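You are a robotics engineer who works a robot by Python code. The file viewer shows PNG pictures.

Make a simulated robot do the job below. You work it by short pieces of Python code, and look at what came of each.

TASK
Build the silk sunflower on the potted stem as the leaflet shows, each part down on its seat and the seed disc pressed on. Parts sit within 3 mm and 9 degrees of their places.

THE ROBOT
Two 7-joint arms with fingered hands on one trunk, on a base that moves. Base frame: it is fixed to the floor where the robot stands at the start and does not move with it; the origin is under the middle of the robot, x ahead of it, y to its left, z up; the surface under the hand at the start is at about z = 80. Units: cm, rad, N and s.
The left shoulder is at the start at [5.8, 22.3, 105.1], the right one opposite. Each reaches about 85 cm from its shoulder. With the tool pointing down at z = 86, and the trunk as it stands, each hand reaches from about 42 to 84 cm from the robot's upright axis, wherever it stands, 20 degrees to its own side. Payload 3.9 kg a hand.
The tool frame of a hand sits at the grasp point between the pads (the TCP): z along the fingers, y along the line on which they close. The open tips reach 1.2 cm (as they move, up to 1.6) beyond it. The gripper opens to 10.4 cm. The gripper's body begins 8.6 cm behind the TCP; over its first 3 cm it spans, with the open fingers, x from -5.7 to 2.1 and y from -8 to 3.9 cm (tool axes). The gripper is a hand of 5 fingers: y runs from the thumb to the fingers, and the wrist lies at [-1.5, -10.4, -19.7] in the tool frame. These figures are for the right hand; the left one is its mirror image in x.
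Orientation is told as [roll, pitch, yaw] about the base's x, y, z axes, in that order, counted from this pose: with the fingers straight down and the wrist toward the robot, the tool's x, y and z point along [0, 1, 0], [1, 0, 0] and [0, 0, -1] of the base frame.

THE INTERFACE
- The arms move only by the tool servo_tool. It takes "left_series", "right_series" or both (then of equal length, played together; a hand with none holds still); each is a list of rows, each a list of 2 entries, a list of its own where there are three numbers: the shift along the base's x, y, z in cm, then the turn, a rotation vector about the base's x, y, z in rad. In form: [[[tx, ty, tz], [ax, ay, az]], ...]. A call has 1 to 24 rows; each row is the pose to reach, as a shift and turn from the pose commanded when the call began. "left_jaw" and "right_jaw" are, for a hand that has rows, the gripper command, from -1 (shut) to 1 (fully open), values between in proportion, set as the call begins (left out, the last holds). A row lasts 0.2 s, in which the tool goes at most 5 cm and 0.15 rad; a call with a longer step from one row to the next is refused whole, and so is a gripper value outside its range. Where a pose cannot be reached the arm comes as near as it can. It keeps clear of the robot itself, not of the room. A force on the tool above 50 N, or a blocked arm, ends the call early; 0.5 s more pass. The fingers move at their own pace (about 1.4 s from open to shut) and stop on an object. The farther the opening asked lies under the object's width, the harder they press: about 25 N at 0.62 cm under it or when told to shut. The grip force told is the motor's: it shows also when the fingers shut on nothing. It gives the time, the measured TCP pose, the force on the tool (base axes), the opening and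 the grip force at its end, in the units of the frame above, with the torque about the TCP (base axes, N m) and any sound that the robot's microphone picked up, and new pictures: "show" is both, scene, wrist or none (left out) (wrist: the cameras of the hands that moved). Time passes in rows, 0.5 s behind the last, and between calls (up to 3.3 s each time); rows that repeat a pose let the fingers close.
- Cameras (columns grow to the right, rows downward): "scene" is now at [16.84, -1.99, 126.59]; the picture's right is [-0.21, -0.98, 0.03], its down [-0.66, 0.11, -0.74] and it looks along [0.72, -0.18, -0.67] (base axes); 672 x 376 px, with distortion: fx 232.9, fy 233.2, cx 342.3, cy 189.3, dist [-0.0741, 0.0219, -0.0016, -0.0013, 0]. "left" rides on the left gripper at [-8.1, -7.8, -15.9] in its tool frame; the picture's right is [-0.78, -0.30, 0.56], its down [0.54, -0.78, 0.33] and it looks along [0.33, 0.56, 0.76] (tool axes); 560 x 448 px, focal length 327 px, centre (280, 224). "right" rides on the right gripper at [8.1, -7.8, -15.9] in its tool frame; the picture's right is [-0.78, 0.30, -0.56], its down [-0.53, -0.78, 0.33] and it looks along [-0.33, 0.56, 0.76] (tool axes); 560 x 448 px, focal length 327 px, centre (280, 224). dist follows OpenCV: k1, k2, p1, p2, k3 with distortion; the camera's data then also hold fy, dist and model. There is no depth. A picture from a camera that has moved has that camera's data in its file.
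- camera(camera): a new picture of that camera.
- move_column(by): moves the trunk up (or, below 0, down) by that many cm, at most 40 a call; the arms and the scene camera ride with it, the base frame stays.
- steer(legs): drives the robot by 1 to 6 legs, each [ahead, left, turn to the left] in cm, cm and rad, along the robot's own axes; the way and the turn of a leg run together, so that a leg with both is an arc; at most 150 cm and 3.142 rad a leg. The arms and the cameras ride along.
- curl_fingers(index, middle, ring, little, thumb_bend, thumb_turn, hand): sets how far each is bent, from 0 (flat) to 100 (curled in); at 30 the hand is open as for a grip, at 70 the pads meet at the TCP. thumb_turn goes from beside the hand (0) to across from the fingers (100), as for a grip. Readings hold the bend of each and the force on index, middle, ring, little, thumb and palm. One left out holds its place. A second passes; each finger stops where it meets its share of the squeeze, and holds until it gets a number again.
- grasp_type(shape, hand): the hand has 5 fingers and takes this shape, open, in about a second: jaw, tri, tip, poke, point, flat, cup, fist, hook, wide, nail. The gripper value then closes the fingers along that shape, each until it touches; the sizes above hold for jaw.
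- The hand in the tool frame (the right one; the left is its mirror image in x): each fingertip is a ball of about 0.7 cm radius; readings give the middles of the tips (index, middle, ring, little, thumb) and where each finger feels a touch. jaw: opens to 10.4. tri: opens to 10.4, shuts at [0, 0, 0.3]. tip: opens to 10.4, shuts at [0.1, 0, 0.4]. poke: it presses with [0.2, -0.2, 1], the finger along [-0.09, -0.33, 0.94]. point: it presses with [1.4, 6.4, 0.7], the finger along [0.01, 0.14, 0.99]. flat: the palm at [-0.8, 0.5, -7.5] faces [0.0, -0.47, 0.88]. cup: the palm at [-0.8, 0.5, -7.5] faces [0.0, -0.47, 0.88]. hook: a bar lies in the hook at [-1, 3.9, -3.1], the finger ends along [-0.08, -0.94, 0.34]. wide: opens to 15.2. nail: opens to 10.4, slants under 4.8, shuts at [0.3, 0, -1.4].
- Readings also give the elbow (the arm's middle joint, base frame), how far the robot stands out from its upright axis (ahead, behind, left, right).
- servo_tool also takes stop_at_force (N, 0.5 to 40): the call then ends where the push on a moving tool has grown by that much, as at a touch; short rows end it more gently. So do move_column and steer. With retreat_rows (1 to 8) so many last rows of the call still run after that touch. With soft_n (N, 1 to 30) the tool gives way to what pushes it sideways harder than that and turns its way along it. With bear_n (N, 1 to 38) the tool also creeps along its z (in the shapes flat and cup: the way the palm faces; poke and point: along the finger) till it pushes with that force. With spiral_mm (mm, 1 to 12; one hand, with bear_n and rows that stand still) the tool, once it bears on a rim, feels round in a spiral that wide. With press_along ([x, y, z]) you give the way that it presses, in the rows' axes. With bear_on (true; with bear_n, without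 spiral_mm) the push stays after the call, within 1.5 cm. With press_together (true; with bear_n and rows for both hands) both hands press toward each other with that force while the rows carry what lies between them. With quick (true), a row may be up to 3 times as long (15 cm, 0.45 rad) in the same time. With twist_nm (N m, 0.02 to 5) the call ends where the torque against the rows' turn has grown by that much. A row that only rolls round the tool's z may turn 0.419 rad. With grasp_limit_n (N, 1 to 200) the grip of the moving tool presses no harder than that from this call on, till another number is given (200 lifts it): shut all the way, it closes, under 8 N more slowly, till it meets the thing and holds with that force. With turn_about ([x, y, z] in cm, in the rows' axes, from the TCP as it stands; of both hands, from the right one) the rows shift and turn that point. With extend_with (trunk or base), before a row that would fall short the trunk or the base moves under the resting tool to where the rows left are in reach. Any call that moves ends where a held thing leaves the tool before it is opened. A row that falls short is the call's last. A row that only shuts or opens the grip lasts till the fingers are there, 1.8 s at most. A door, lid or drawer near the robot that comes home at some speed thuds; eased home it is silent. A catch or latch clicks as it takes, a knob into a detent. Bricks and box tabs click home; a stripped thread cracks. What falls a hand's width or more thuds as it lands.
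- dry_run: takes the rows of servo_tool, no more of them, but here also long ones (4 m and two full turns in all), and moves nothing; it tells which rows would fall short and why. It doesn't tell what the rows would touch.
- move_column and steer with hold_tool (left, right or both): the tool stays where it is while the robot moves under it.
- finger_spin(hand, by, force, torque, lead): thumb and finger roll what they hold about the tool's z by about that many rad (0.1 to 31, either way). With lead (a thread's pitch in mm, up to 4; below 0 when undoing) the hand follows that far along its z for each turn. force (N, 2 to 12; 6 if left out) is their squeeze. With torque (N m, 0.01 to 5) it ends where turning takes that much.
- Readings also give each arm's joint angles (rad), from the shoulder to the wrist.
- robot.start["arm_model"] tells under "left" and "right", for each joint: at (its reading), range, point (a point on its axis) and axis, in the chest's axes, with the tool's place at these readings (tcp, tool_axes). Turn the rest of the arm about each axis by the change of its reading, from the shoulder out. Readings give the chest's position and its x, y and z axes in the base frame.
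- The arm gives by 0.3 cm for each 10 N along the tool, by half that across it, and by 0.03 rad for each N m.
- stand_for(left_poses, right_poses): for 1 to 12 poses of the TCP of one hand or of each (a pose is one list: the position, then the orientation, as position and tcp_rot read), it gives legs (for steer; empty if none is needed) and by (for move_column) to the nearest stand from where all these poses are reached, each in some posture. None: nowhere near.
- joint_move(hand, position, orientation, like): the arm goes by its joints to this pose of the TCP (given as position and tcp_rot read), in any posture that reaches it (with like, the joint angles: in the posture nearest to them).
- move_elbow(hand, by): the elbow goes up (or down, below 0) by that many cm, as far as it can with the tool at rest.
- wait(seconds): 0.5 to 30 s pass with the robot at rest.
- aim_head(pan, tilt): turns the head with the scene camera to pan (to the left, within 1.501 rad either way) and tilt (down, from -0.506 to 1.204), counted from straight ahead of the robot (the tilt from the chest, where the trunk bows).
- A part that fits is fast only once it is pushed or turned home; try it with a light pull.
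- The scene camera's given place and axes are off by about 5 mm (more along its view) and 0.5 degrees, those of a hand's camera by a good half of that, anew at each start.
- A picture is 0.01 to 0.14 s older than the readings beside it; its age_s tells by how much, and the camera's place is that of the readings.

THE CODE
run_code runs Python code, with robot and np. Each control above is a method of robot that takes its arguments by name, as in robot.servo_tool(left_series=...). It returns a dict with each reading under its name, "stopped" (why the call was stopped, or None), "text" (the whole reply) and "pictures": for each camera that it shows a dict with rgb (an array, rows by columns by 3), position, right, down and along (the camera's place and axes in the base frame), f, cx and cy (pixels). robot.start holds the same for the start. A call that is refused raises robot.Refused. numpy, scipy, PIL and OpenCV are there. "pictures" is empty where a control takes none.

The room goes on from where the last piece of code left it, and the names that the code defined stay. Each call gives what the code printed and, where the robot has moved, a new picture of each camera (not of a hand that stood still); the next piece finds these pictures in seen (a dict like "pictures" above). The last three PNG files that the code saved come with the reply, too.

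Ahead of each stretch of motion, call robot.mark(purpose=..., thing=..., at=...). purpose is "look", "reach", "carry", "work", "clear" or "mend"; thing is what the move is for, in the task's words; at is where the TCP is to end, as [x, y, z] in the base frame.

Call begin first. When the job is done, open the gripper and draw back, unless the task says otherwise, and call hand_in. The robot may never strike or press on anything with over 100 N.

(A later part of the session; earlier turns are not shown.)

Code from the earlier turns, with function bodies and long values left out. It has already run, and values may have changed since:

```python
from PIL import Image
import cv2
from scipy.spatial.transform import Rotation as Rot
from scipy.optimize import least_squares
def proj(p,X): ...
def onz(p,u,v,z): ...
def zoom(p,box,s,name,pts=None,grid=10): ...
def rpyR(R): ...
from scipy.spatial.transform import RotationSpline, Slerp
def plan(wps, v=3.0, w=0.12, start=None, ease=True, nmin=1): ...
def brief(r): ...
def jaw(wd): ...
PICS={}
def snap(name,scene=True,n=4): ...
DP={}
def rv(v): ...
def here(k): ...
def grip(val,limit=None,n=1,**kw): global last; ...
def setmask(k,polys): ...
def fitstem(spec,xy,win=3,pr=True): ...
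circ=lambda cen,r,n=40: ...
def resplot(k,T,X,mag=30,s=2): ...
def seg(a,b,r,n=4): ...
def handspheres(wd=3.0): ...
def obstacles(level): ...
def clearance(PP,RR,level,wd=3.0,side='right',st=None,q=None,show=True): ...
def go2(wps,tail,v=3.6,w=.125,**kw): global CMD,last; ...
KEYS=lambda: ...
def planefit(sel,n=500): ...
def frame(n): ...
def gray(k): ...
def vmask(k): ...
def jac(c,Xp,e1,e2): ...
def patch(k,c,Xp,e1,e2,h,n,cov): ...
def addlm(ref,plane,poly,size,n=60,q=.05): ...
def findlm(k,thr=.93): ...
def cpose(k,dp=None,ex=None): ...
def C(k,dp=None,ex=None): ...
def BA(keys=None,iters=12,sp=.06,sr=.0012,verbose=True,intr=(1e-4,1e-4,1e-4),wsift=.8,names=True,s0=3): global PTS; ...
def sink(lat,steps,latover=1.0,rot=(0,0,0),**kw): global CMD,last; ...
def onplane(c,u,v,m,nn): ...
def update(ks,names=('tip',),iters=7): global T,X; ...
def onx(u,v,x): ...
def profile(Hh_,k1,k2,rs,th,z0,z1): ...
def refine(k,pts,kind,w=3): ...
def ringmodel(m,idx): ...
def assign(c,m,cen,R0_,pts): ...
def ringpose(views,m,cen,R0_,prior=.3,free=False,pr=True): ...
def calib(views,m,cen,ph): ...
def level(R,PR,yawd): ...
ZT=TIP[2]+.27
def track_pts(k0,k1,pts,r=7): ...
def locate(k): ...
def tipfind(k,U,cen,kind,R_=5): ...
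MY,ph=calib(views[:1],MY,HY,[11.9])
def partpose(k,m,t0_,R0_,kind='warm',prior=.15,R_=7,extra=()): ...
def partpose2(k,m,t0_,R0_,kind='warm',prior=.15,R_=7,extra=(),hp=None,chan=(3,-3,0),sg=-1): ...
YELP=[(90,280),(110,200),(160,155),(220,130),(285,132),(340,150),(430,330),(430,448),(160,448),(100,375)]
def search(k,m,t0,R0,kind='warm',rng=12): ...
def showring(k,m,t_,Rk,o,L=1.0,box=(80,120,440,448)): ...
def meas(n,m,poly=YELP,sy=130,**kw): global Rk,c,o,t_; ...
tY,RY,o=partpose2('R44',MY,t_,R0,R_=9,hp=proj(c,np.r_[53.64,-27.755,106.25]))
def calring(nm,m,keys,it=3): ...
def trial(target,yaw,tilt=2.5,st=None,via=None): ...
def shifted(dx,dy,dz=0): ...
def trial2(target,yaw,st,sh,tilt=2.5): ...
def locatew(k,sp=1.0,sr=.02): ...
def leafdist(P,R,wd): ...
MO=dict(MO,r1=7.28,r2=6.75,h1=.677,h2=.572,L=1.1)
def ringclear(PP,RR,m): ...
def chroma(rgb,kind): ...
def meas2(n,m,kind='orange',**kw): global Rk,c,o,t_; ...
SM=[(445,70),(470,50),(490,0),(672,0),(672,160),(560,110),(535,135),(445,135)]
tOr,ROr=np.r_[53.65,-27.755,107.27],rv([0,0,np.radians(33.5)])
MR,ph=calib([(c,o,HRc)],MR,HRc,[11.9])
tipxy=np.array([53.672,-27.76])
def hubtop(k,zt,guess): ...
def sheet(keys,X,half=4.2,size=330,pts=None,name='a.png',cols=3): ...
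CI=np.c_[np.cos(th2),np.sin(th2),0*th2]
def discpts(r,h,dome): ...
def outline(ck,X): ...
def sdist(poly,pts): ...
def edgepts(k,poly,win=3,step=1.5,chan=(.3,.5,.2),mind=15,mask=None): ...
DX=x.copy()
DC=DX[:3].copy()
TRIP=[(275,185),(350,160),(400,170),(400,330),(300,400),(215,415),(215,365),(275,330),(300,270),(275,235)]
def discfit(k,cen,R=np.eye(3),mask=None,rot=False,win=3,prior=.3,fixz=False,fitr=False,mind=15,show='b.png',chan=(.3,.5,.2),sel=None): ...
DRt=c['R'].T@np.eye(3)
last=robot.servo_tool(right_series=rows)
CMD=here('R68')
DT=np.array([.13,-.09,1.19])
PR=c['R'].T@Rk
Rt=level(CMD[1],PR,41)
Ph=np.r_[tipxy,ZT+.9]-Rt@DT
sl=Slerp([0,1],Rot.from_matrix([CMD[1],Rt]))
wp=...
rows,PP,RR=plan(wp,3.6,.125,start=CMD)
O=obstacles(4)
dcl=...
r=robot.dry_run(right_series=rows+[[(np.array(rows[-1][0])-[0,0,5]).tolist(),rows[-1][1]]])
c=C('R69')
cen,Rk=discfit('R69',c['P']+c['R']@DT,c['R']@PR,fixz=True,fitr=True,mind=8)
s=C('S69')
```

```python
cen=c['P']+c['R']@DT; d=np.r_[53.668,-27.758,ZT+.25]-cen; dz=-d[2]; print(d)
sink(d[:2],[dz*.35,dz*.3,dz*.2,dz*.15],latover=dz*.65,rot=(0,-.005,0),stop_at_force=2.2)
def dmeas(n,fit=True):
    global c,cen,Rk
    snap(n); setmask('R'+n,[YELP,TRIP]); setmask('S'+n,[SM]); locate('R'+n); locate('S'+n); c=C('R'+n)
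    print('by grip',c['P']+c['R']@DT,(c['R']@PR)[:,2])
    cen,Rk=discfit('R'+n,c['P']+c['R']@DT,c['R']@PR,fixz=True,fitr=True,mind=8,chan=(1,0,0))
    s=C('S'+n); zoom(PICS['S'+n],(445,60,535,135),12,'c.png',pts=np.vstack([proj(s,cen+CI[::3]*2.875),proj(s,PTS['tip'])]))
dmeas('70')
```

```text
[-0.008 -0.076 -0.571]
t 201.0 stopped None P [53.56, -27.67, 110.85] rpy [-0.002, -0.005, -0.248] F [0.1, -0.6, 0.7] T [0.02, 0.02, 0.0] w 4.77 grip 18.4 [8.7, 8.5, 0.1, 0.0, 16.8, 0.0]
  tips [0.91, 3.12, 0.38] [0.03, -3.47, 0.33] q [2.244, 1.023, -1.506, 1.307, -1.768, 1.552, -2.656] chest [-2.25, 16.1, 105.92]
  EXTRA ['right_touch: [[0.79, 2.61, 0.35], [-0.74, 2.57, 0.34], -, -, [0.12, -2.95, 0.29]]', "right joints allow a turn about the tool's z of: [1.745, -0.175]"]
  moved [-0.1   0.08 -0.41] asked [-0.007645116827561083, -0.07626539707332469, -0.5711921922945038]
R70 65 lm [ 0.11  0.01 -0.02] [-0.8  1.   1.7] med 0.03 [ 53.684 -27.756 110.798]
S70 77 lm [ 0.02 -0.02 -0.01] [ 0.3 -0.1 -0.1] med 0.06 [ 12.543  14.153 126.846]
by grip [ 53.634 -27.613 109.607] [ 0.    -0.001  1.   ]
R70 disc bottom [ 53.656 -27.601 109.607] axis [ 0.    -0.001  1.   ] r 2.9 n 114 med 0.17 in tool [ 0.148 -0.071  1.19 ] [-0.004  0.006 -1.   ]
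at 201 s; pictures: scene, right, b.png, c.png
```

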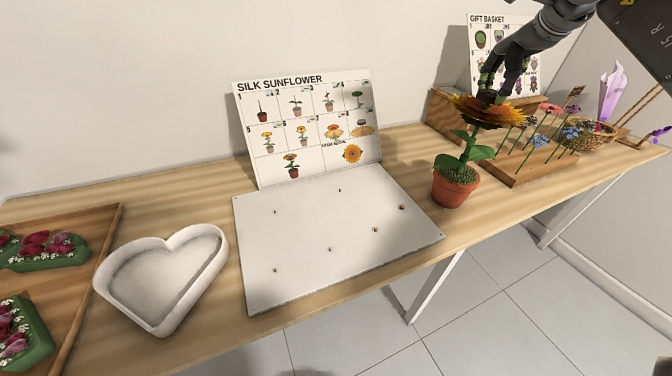

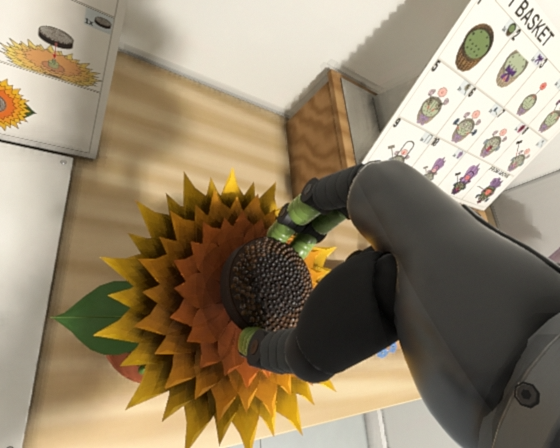

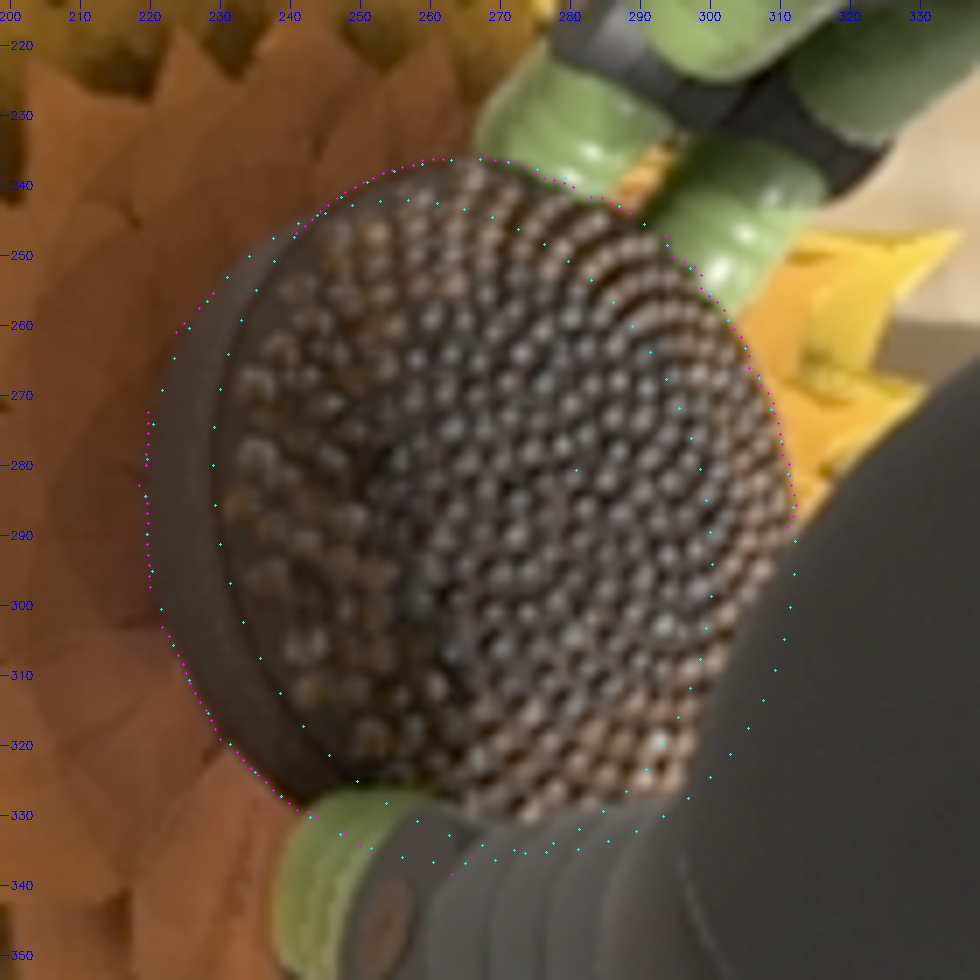

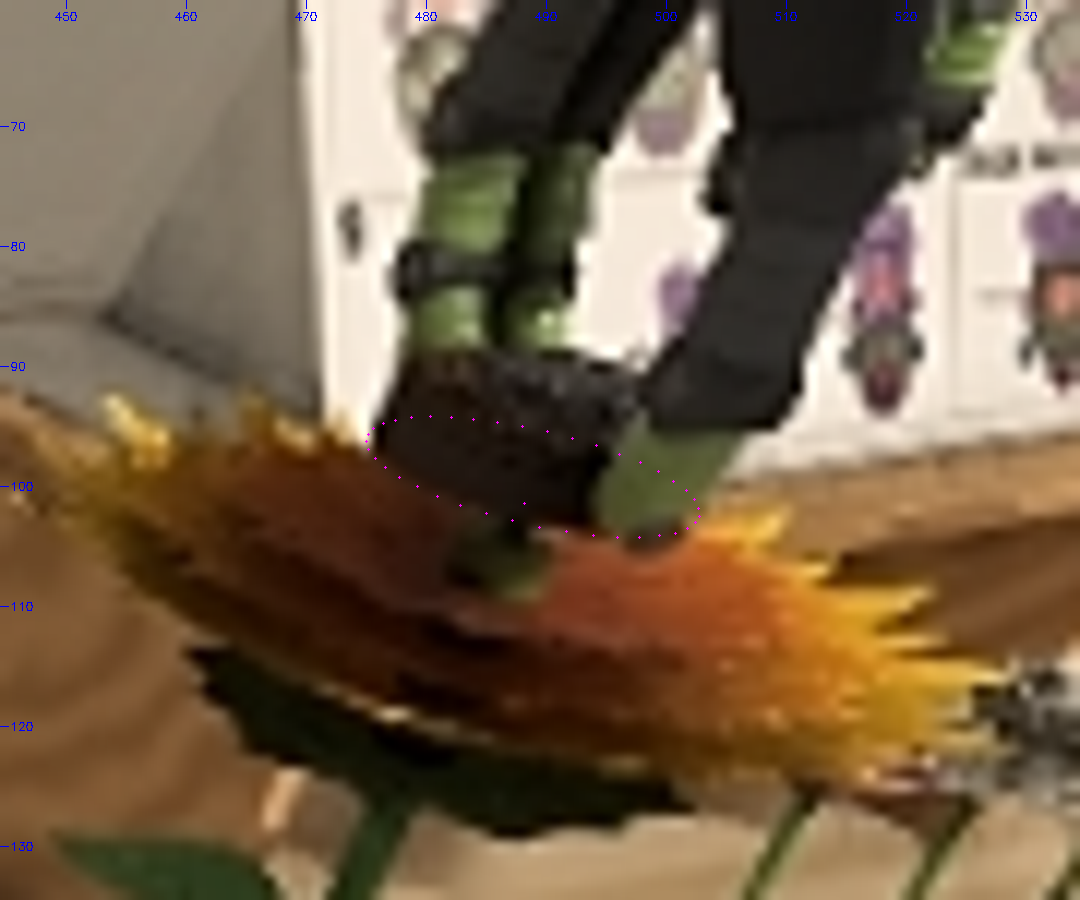

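```python
sink([.02,-.14],[.05,.05,.05],latover=.1,stop_at_force=2.2)
dmeas('71')
```

```text
t 201.9 stopped None P [53.7, -27.9, 110.52] rpy [-0.001, -0.005, -0.248] F [0.1, 0.4, 0.6] T [-0.02, 0.01, 0.05] w 4.77 grip 17.8 [8.7, 8.6, 0.0, 0.0, 16.8, 0.0]
  tips [0.91, 3.12, 0.38] [0.03, -3.47, 0.33] q [2.239, 1.025, -1.506, 1.304, -1.77, 1.546, -2.66] chest [-2.24, 16.09, 105.92]
  EXTRA ['right_touch: [[0.83, 2.51, 0.25], [-0.79, 2.57, 0.3], -, -, [0.06, -3.01, 0.37]]', "right joints allow a turn about the tool's z of: [1.745, -0.175]"]
  moved [ 0.14 -0.23 -0.33] asked [0.02, -0.14, -0.15000000000000002]
R71 64 lm [ 0.01 -0.01  0.01] [-1.2  0.8  1. ] med 0.03 [ 53.796 -27.982 110.59 ]
S71 77 lm [ 0.02 -0.01 -0.01] [ 0.3 -0.1 -0.1] med 0.07 [ 12.556  14.146 126.846]
by grip [ 53.746 -27.838 109.399] [ 0.    -0.001  1.   ]
R71 disc bottom [ 53.769 -27.824 109.399] axis [ 0.    -0.001  1.   ] r 2.904 n 103 med 0.19 in tool [ 0.15  -0.071  1.19 ] [-0.004  0.006 -1.   ]
at 202 s; pictures: scene, b.png, c.png
```

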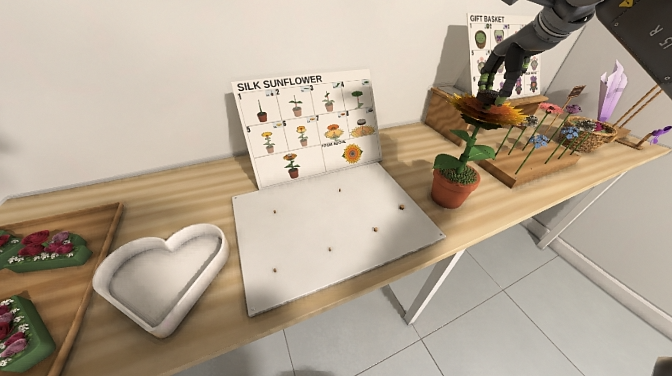

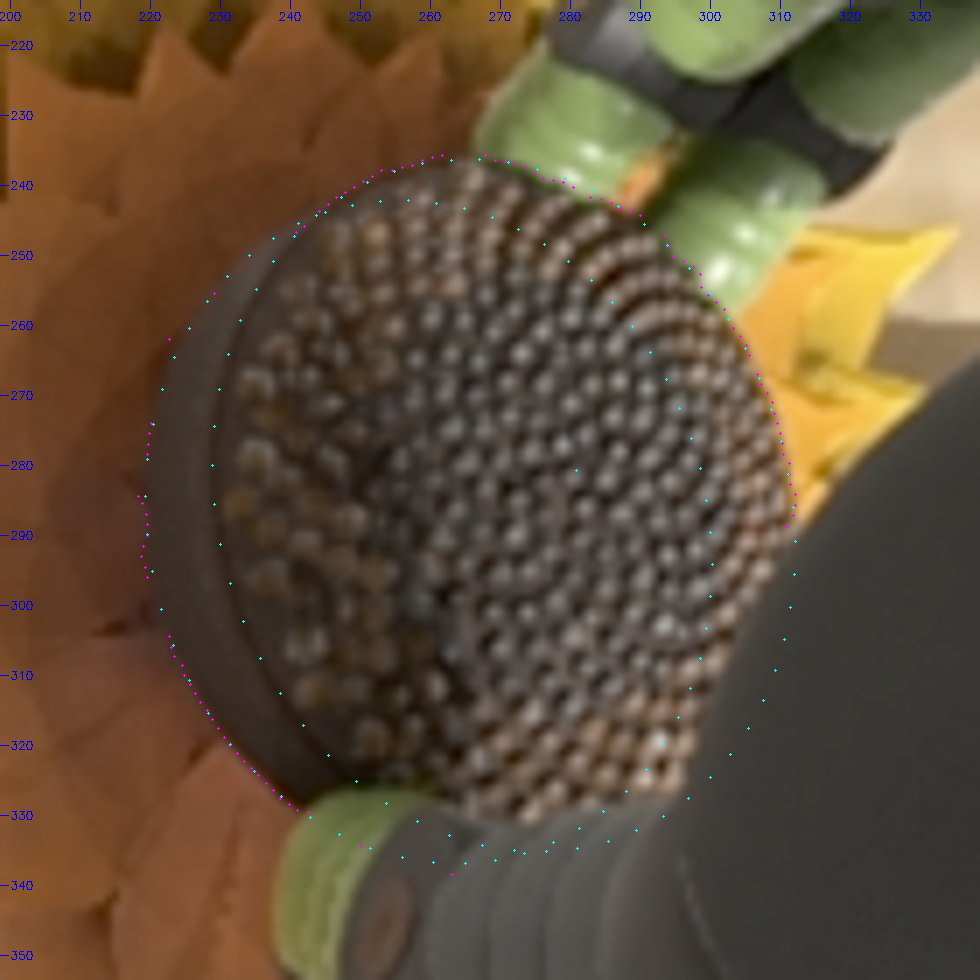

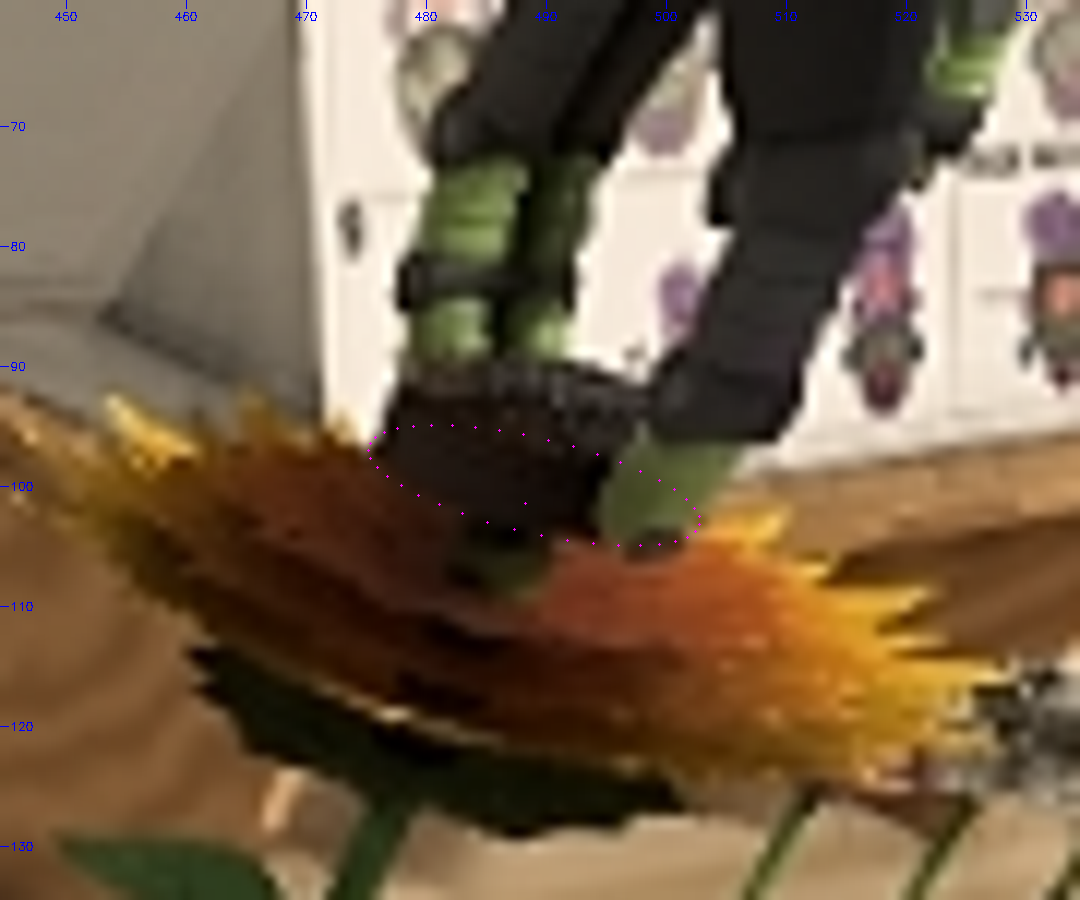

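```python
robot.mark(purpose='work',thing='seed disc',at=[53.7,-27.9,109.5])
sink([-.06,.06],[.03,.07,.1,.15,.15,.15,.15,.15,.15,.15],latover=.08,stop_at_force=3)
dmeas('72')
```

```text
t 204.2 stopped None P [53.6, -27.87, 109.47] rpy [-0.002, -0.007, -0.245] F [0.3, 0.7, 2.2] T [0.01, 0.01, -0.01] w 4.73 grip 18.8 [8.3, 8.7, 0.1, 0.1, 16.2, 0.0]
  tips [0.91, 3.12, 0.38] [0.11, -3.43, 0.33] q [2.222, 1.047, -1.508, 1.339, -1.773, 1.529, -2.644] chest [-2.25, 16.12, 105.92]
  EXTRA ['right_touch: [[0.82, 2.58, 0.2], [-0.73, 2.58, 0.33], -, -, [0.24, -2.98, 0.27]]', "right joints allow a turn about the tool's z of: [1.745, -0.175]"]
  moved [-0.1   0.03 -1.05] asked [-0.06, 0.06, -1.25]
R72 64 lm [ 0.01 -0.    0.  ] [ 0.5  0.8 -0.7] med 0.03 [ 53.679 -27.948 109.505]
S72 78 lm [ 0.02 -0.02 -0.01] [ 0.2  0.  -0.1] med 0.06 [ 12.539  14.181 126.86 ]
by grip [ 53.63  -27.805 108.315] [-0.001 -0.001  1.   ]
R72 disc bottom [ 53.705 -27.784 108.315] axis [-0.001 -0.001  1.   ] r 2.919 n 61 med 0.23 in tool [ 0.169 -0.022  1.19 ] [-0.004  0.006 -1.   ]
at 204 s; pictures: scene, right, b.png, c.png
```

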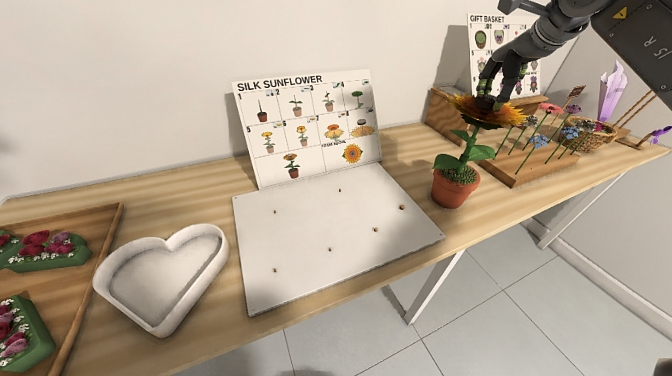

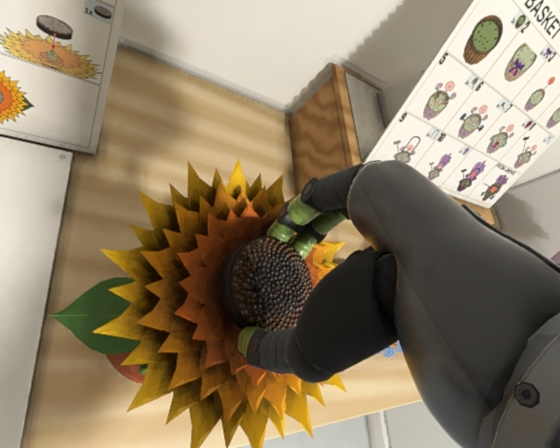

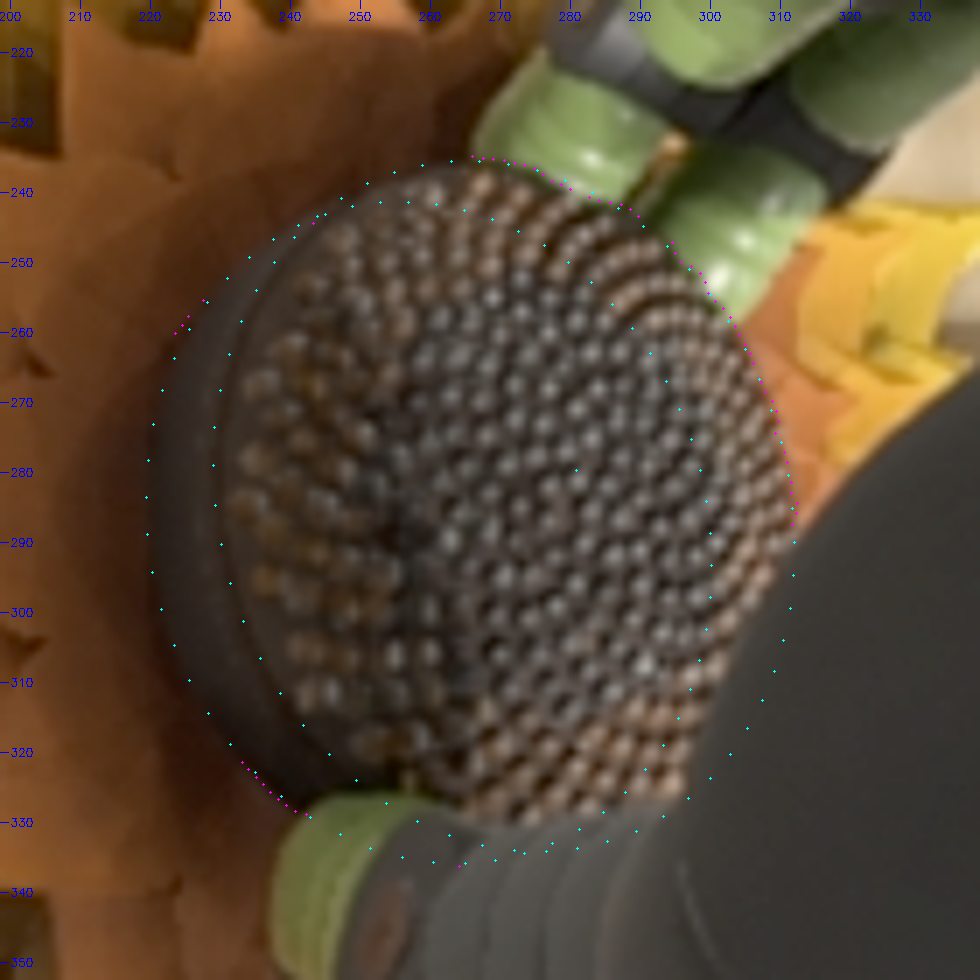

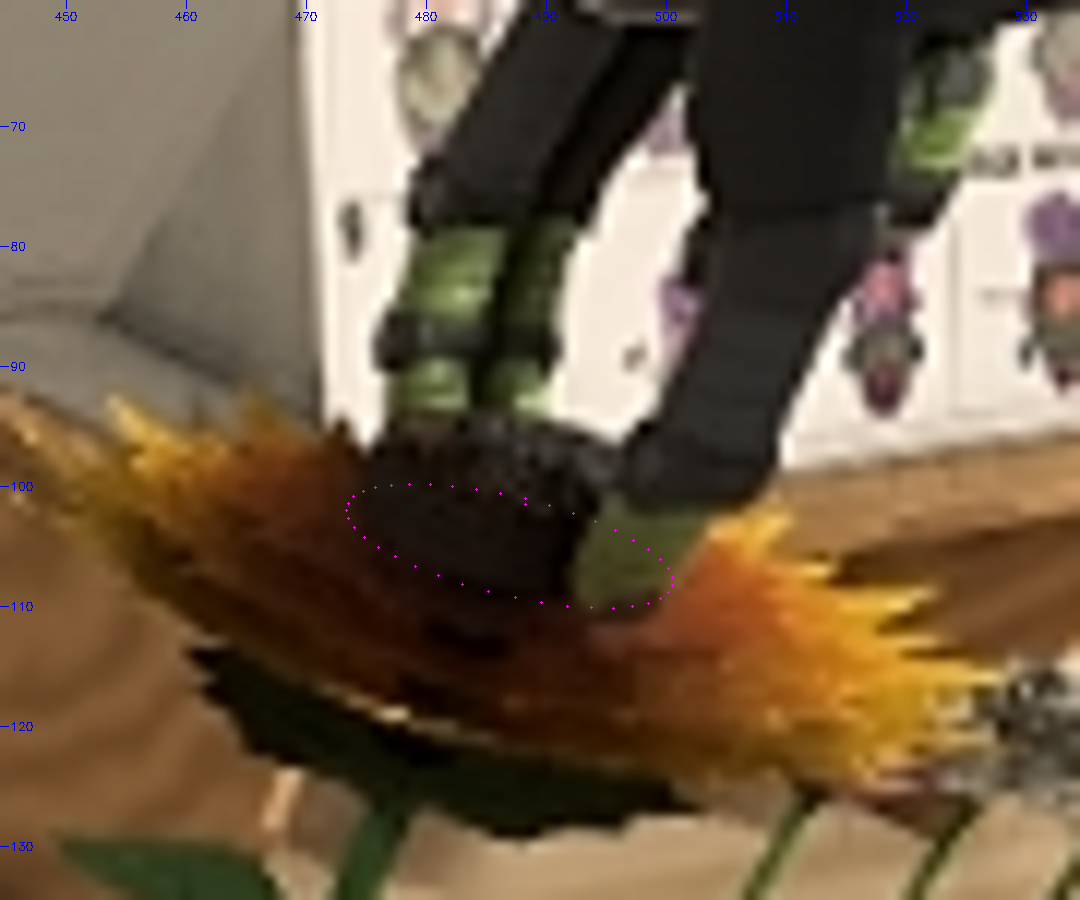

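```python
last=robot.servo_tool(right_series=[[[0,0,0],[0,0,0]]]*6,bear_n=15); brief(last); print([l for l in last['text'].split('\n') if 'sound' in l.lower() or 'heard' in l.lower() or 'click' in l.lower()])
dmeas('73')
```

```text
t 205.5 stopped None P [53.64, -27.96, 109.27] rpy [0.0, -0.02, -0.252] F [1.7, -1.2, 14.9] T [-0.01, -0.12, -0.07] w 4.77 grip 18.1 [10.1, 9.5, 0.0, 0.0, 15.6, 0.0]
  tips [0.76, 2.98, 0.45] [-0.02, -3.47, 0.37] q [2.211, 1.056, -1.506, 1.356, -1.78, 1.513, -2.632] chest [-2.2, 16.24, 105.88]
  EXTRA ['left_mean force: [0.02, -0.14, 0.12]', 'right_mean force: [1.79, -0.9, 10.58]', 'right_touch: [[0.93, 2.7, 0.41], [-0.75, 2.63, 0.3], -, -, [0.16, -3.05, 0.18]]', "right joints allow a turn about the tool's z of: [1.745, -0.175]", 'heard: snap']
['heard: snap']
R73 66 lm [0.03 0.07 0.03] [-0.4  1.3  2. ] med 0.03 [ 53.693 -27.892 109.261]
S73 80 lm [ 0.03 -0.02 -0.01] [ 0.   0.1 -0. ] med 0.07 [ 12.395  14.261 126.891]
by grip [ 53.66  -27.749 108.069] [-0.014 -0.001  1.   ]
R73 disc bottom [ 53.857 -27.69  108.069] axis [-0.014 -0.001  1.   ] r 2.873 n 48 med 0.38 in tool [0.236 0.087 1.193] [-0.004  0.006 -1.   ]
at 206 s; pictures: scene, b.png, c.png
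```

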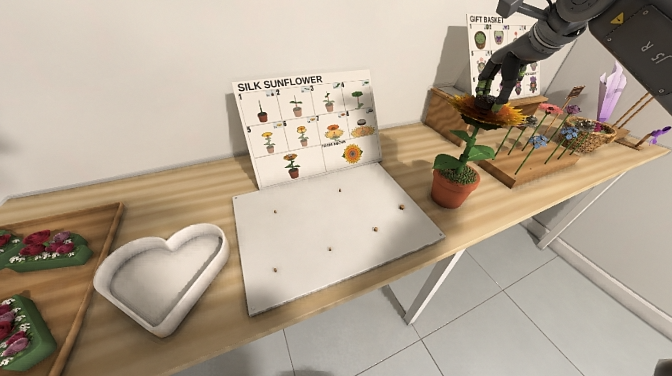

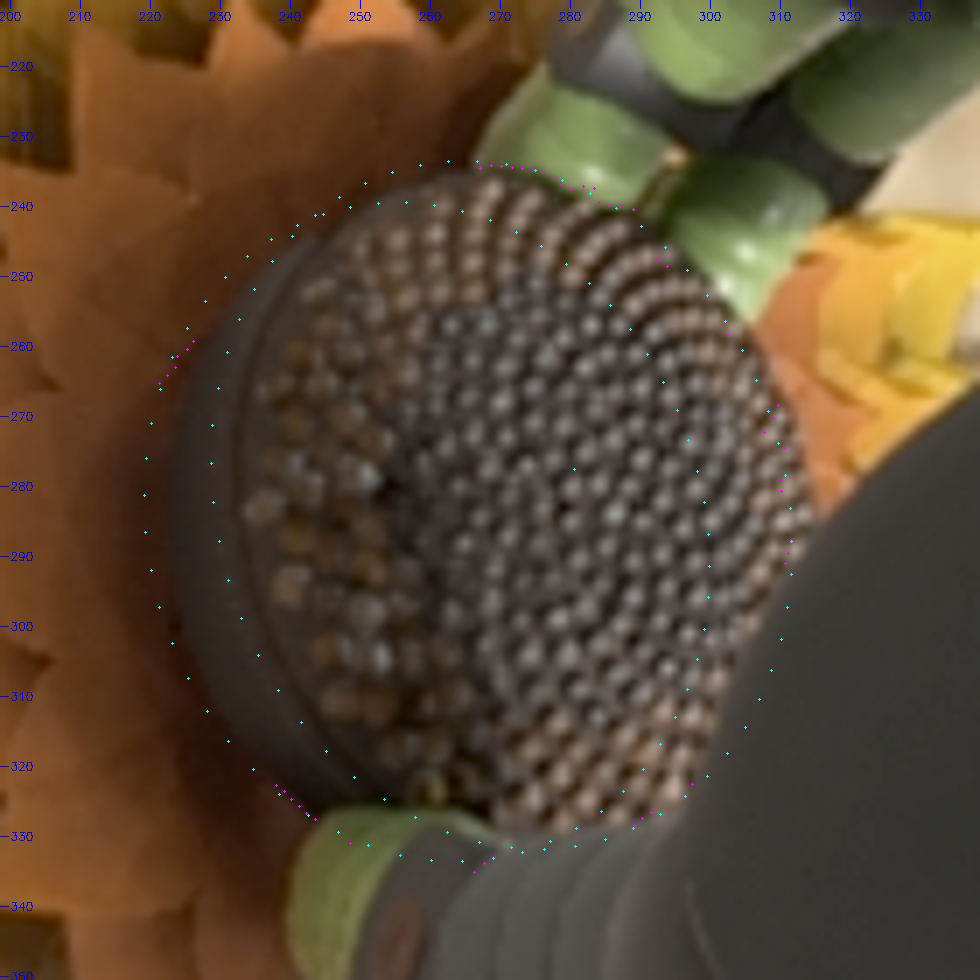

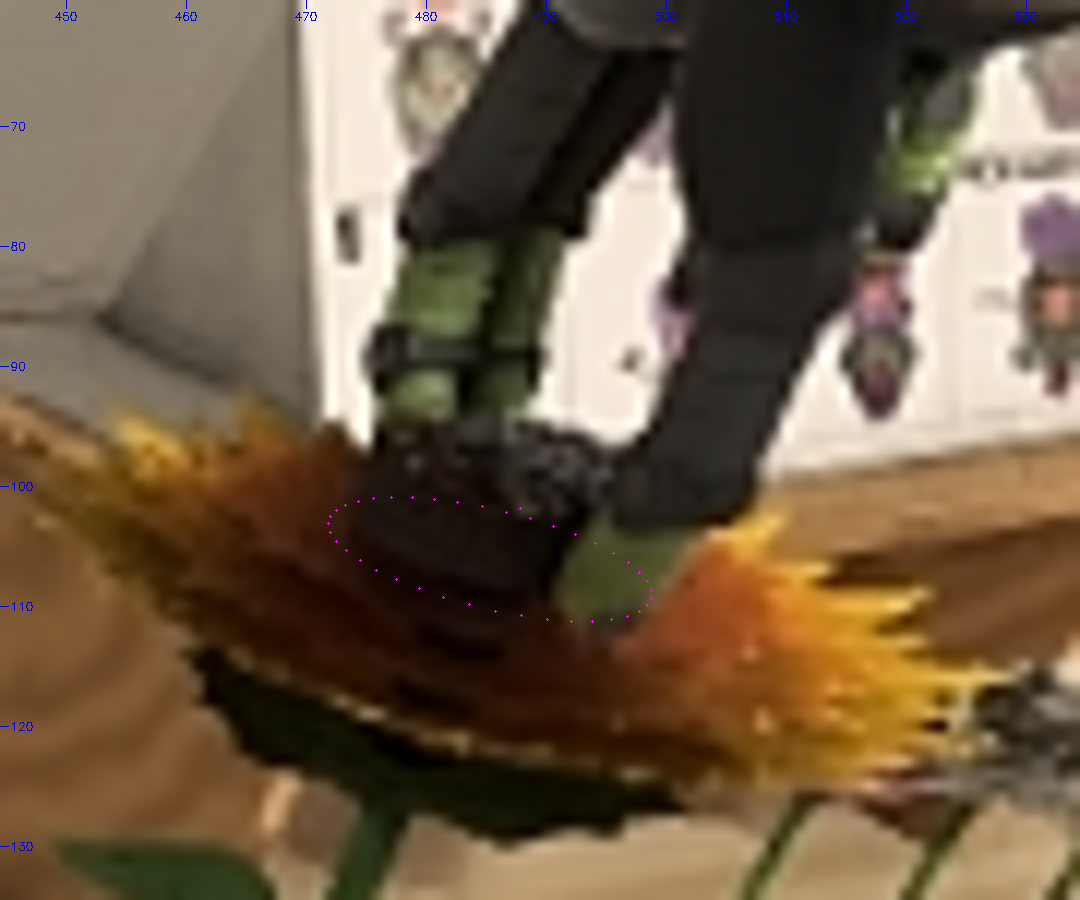

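```python
robot.mark(purpose='clear',thing='seed disc',at=[46,-30,119])
rows=[[[0,0,z],[0,0,0]] for z in (.3,.5,.6)]
last=robot.servo_tool(right_series=rows); brief(last)
```

```text
t 206.2 stopped None P [53.64, -27.97, 109.3] rpy [-0.001, -0.014, -0.248] F [1.2, 0.7, 5.6] T [0.0, -0.13, -0.01] w 4.8 grip 18.4 [8.9, 9.1, 0.0, 0.1, 16.3, 0.1]
  tips [0.76, 2.98, 0.45] [-0.02, -3.47, 0.37] q [2.213, 1.052, -1.504, 1.351, -1.778, 1.522, -2.635] chest [-2.19, 16.09, 105.81]
  EXTRA ['right_touch: [[0.85, 2.59, 0.19], [-0.8, 2.57, 0.32], -, -, [-0.03, -2.99, -0.06]]', "right joints allow a turn about the tool's z of: [1.745, -0.175]"]
at 206 s; pictures: scene
```

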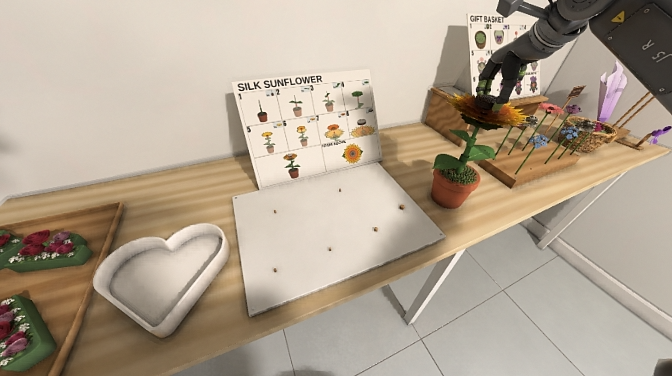

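```python
rows=[[[0,0,z],[0,0,0]] for z in (.35,.42,.5,.7,1.3,2.4,3.8,5.0,5.6)]
last=robot.servo_tool(right_series=rows,right_jaw=jaw(6.8)); brief(last)
snap('74'); setmask('R74',[YELP,TRIP]); setmask('S74',[SM]); locate('R74'); locate('S74'); c=C('R74'); CMD=here('R74')
Image.fromarray(PICS['R74']['rgb'].astype(np.uint8)).resize((1120,896),Image.BICUBIC).save('a.png')
cen,Rk=discfit('R74',np.r_[53.66,-27.755,108.3],fixz=True,fitr=True,mind=8,chan=(1,0,0))
s=C('S74'); zoom(PICS['S74'],(425,80,545,215),7,'c.png',pts=np.vstack([proj(s,cen+CI[::3]*2.875),proj(s,cen+[0,0,1.22]+CI[::3]*2.875)]))
```

```text
t 208.5 stopped None P [53.62, -27.97, 114.61] rpy [-0.001, -0.005, -0.247] F [-0.2, 0.4, -1.1] T [0.0, -0.01, 0.01] w 6.82 grip 0.1 [0.0, 0.0, 0.0, 0.0, 0.0, 0.1]
  tips [0.92, 4.09, 0.34] [0.01, -4.29, 0.28] q [2.295, 0.953, -1.475, 1.187, -1.772, 1.618, -2.719] chest [-2.0, 16.14, 105.82]
  EXTRA ["right joints allow a turn about the tool's z of: [1.571, -0.175]"]
R74 57 lm [0.04 0.   0.  ] [-0.9  0.1  0.8] med 0.03 [ 53.668 -27.983 114.624]
S74 80 lm [ 0.02 -0.01 -0.01] [ 0.3 -0.1 -0.1] med 0.07 [ 12.552  14.155 126.848]
R74 disc bottom [ 53.748 -27.796 108.3  ] axis [0. 0. 1.] r 2.946 n 163 med 0.35 in tool [ 0.217 -0.006  6.324] [-0.002  0.006 -1.   ]
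at 209 s; pictures: scene, right, a.png, b.png, c.png
```

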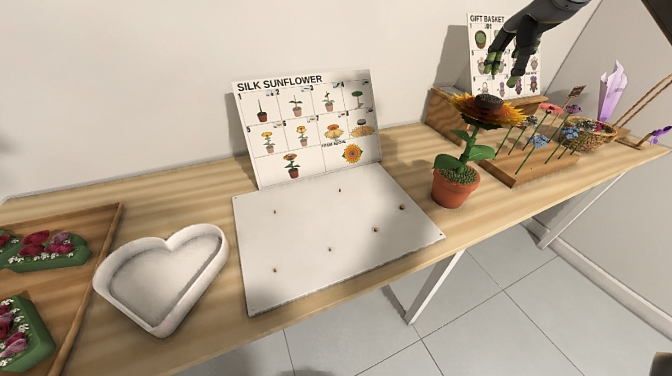

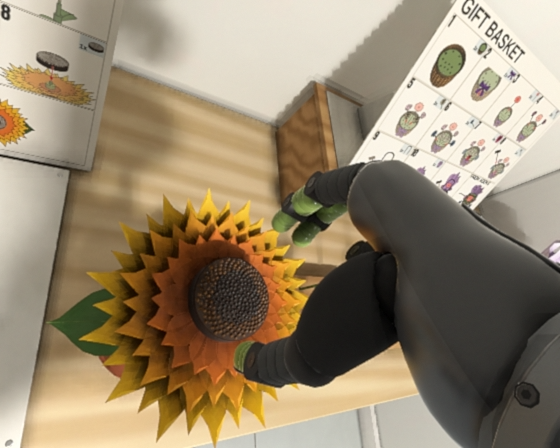

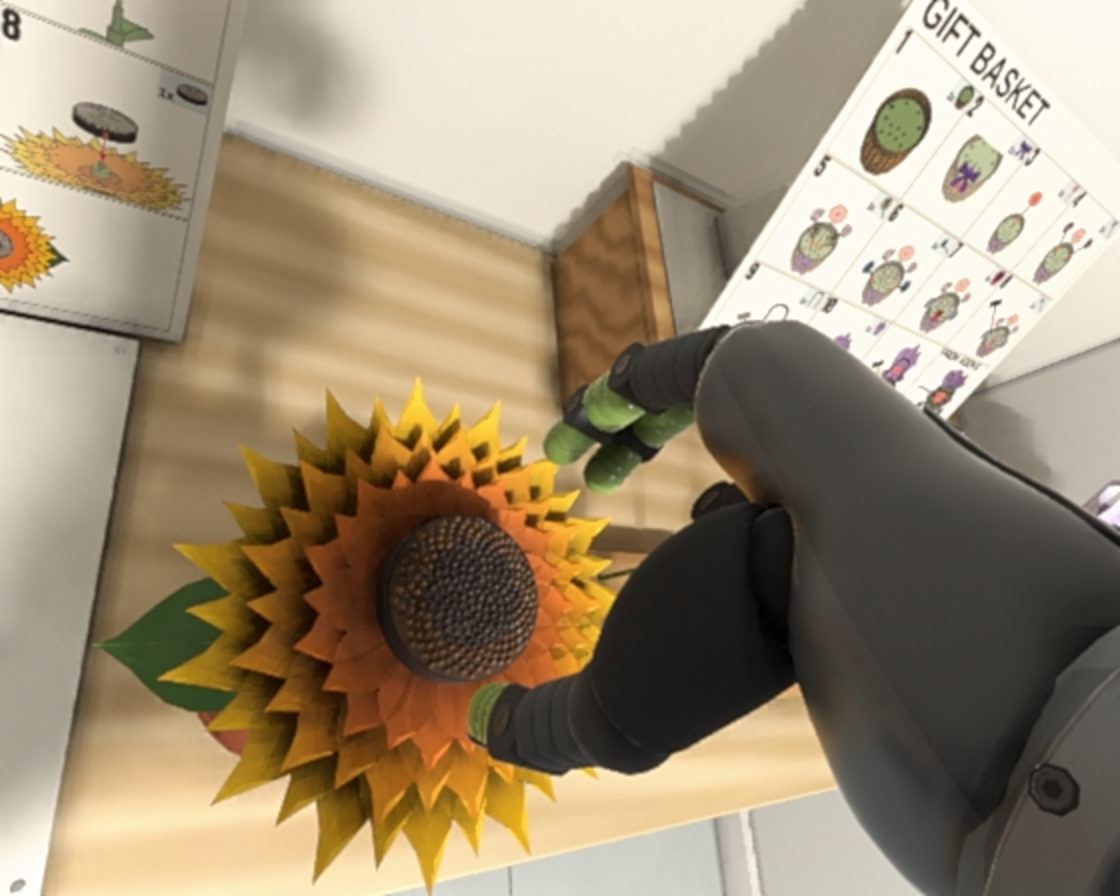

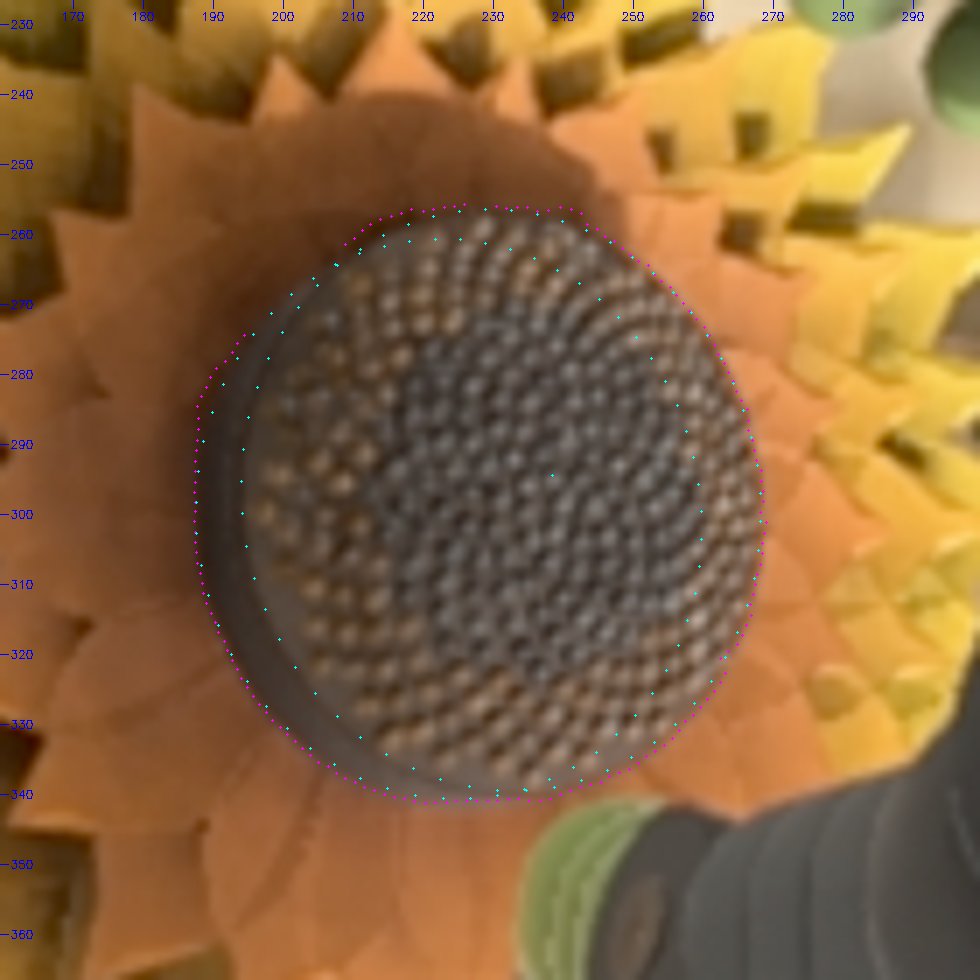

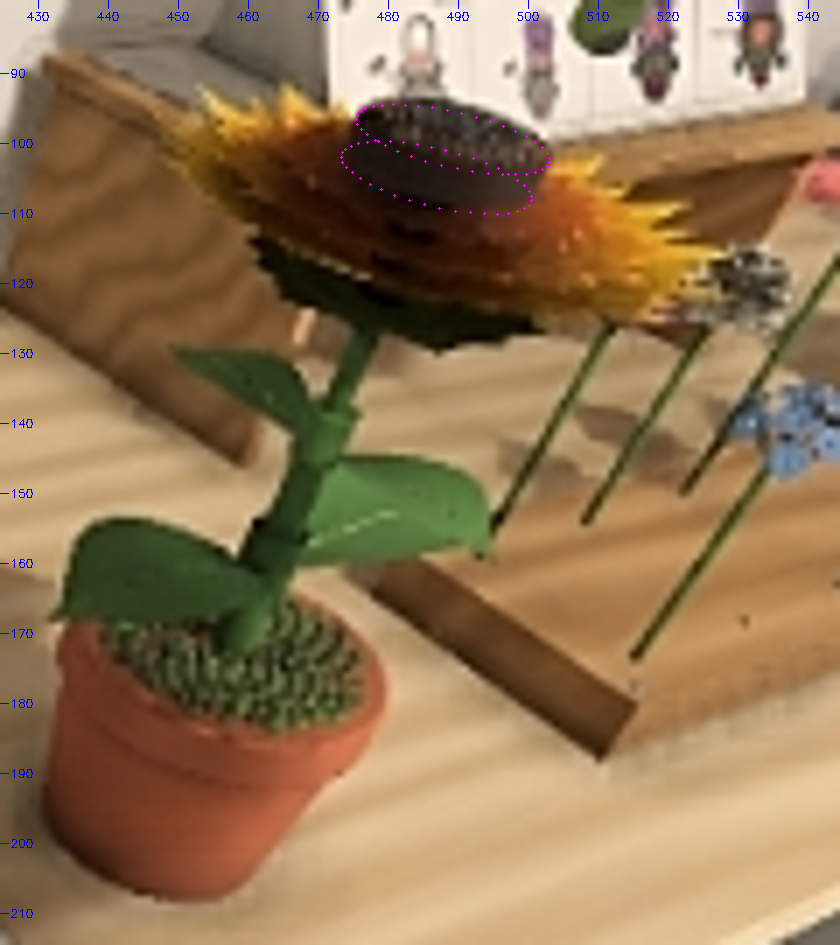

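```python
DX[3]=2.88
# disc: joint fit of the hand view (edges away from the shadow side) and the scene view (top outline against the light background)
cR,cS=C('R74'),C('S74'); cen0=np.r_[53.68,-27.76,108.35]; x=np.zeros(5)
model=lambda x: discpts(*DX[3:6])@rv([x[3],x[4],0]).T+cen0+x[:3]
for it in range(3):
    ER=edgepts('R74',outline(cR,model(x)),win=2.2,mind=15,chan=(1,0,0)); ER=ER[(ER[:,0]>246)|(ER[:,1]>312)]
    ES=edgepts('S74',outline(cS,model(x)),win=2.2,mind=20,chan=(1,0,0),step=.8)
    s_=least_squares(lambda x:np.r_[sdist(outline(cR,model(x)),ER)-DX[6],sdist(outline(cS,model(x)),ES)-DX[6],x*[.5,.5,.5,5,5]],x,loss='soft_l1',f_scale=.3); x=s_.x
print('disc bottom',cen0+x[:3],'tilt deg',np.degrees(x[3:]),len(ER),len(ES),np.median(np.abs(s_.fun)))
# rings and leaves drawn over the pictures
tRd,RRd=np.r_[53.66,-27.755,108.33],rv([0,0,np.radians(20.5)])
allp=np.vstack([tY+ringmodel(MY,np.arange(30))@RY.T,tOr+ringmodel(MO,np.arange(26))@ROr.T,tRd+ringmodel(MR,np.arange(22))@RRd.T,PTS['bigL2']])
zoom(PICS['R74'],(30,170,330,448),4,'a.png',pts=proj(cR,allp))
def lf(z,ang,L): e=np.array([np.cos(np.radians(ang)),np.sin(np.radians(ang)),0]); return [np.r_[53.65,-27.76,z]+e*L,np.r_[53.65,-27.76,z]-e*L]
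zoom(PICS['S74'],(425,80,545,215),8,'c.png',pts=np.vstack([proj(cS,np.array(lf(93.48,100.4,10.4)+lf(98.55,11,7.55))),ES,proj(cS,np.r_[53.65,-27.76,89.2]+CI[::4]*6.09)]))
print(onz(cR,*(np.array([92,646])/2),93.48))
```

```text
disc bottom [ 53.658 -27.727 108.518] tilt deg [ 0.077 -1.3  ] 110 68 0.1392318061873149
[ 51.612 -17.419  93.48 ]
at 209 s; pictures: a.png, c.png
```

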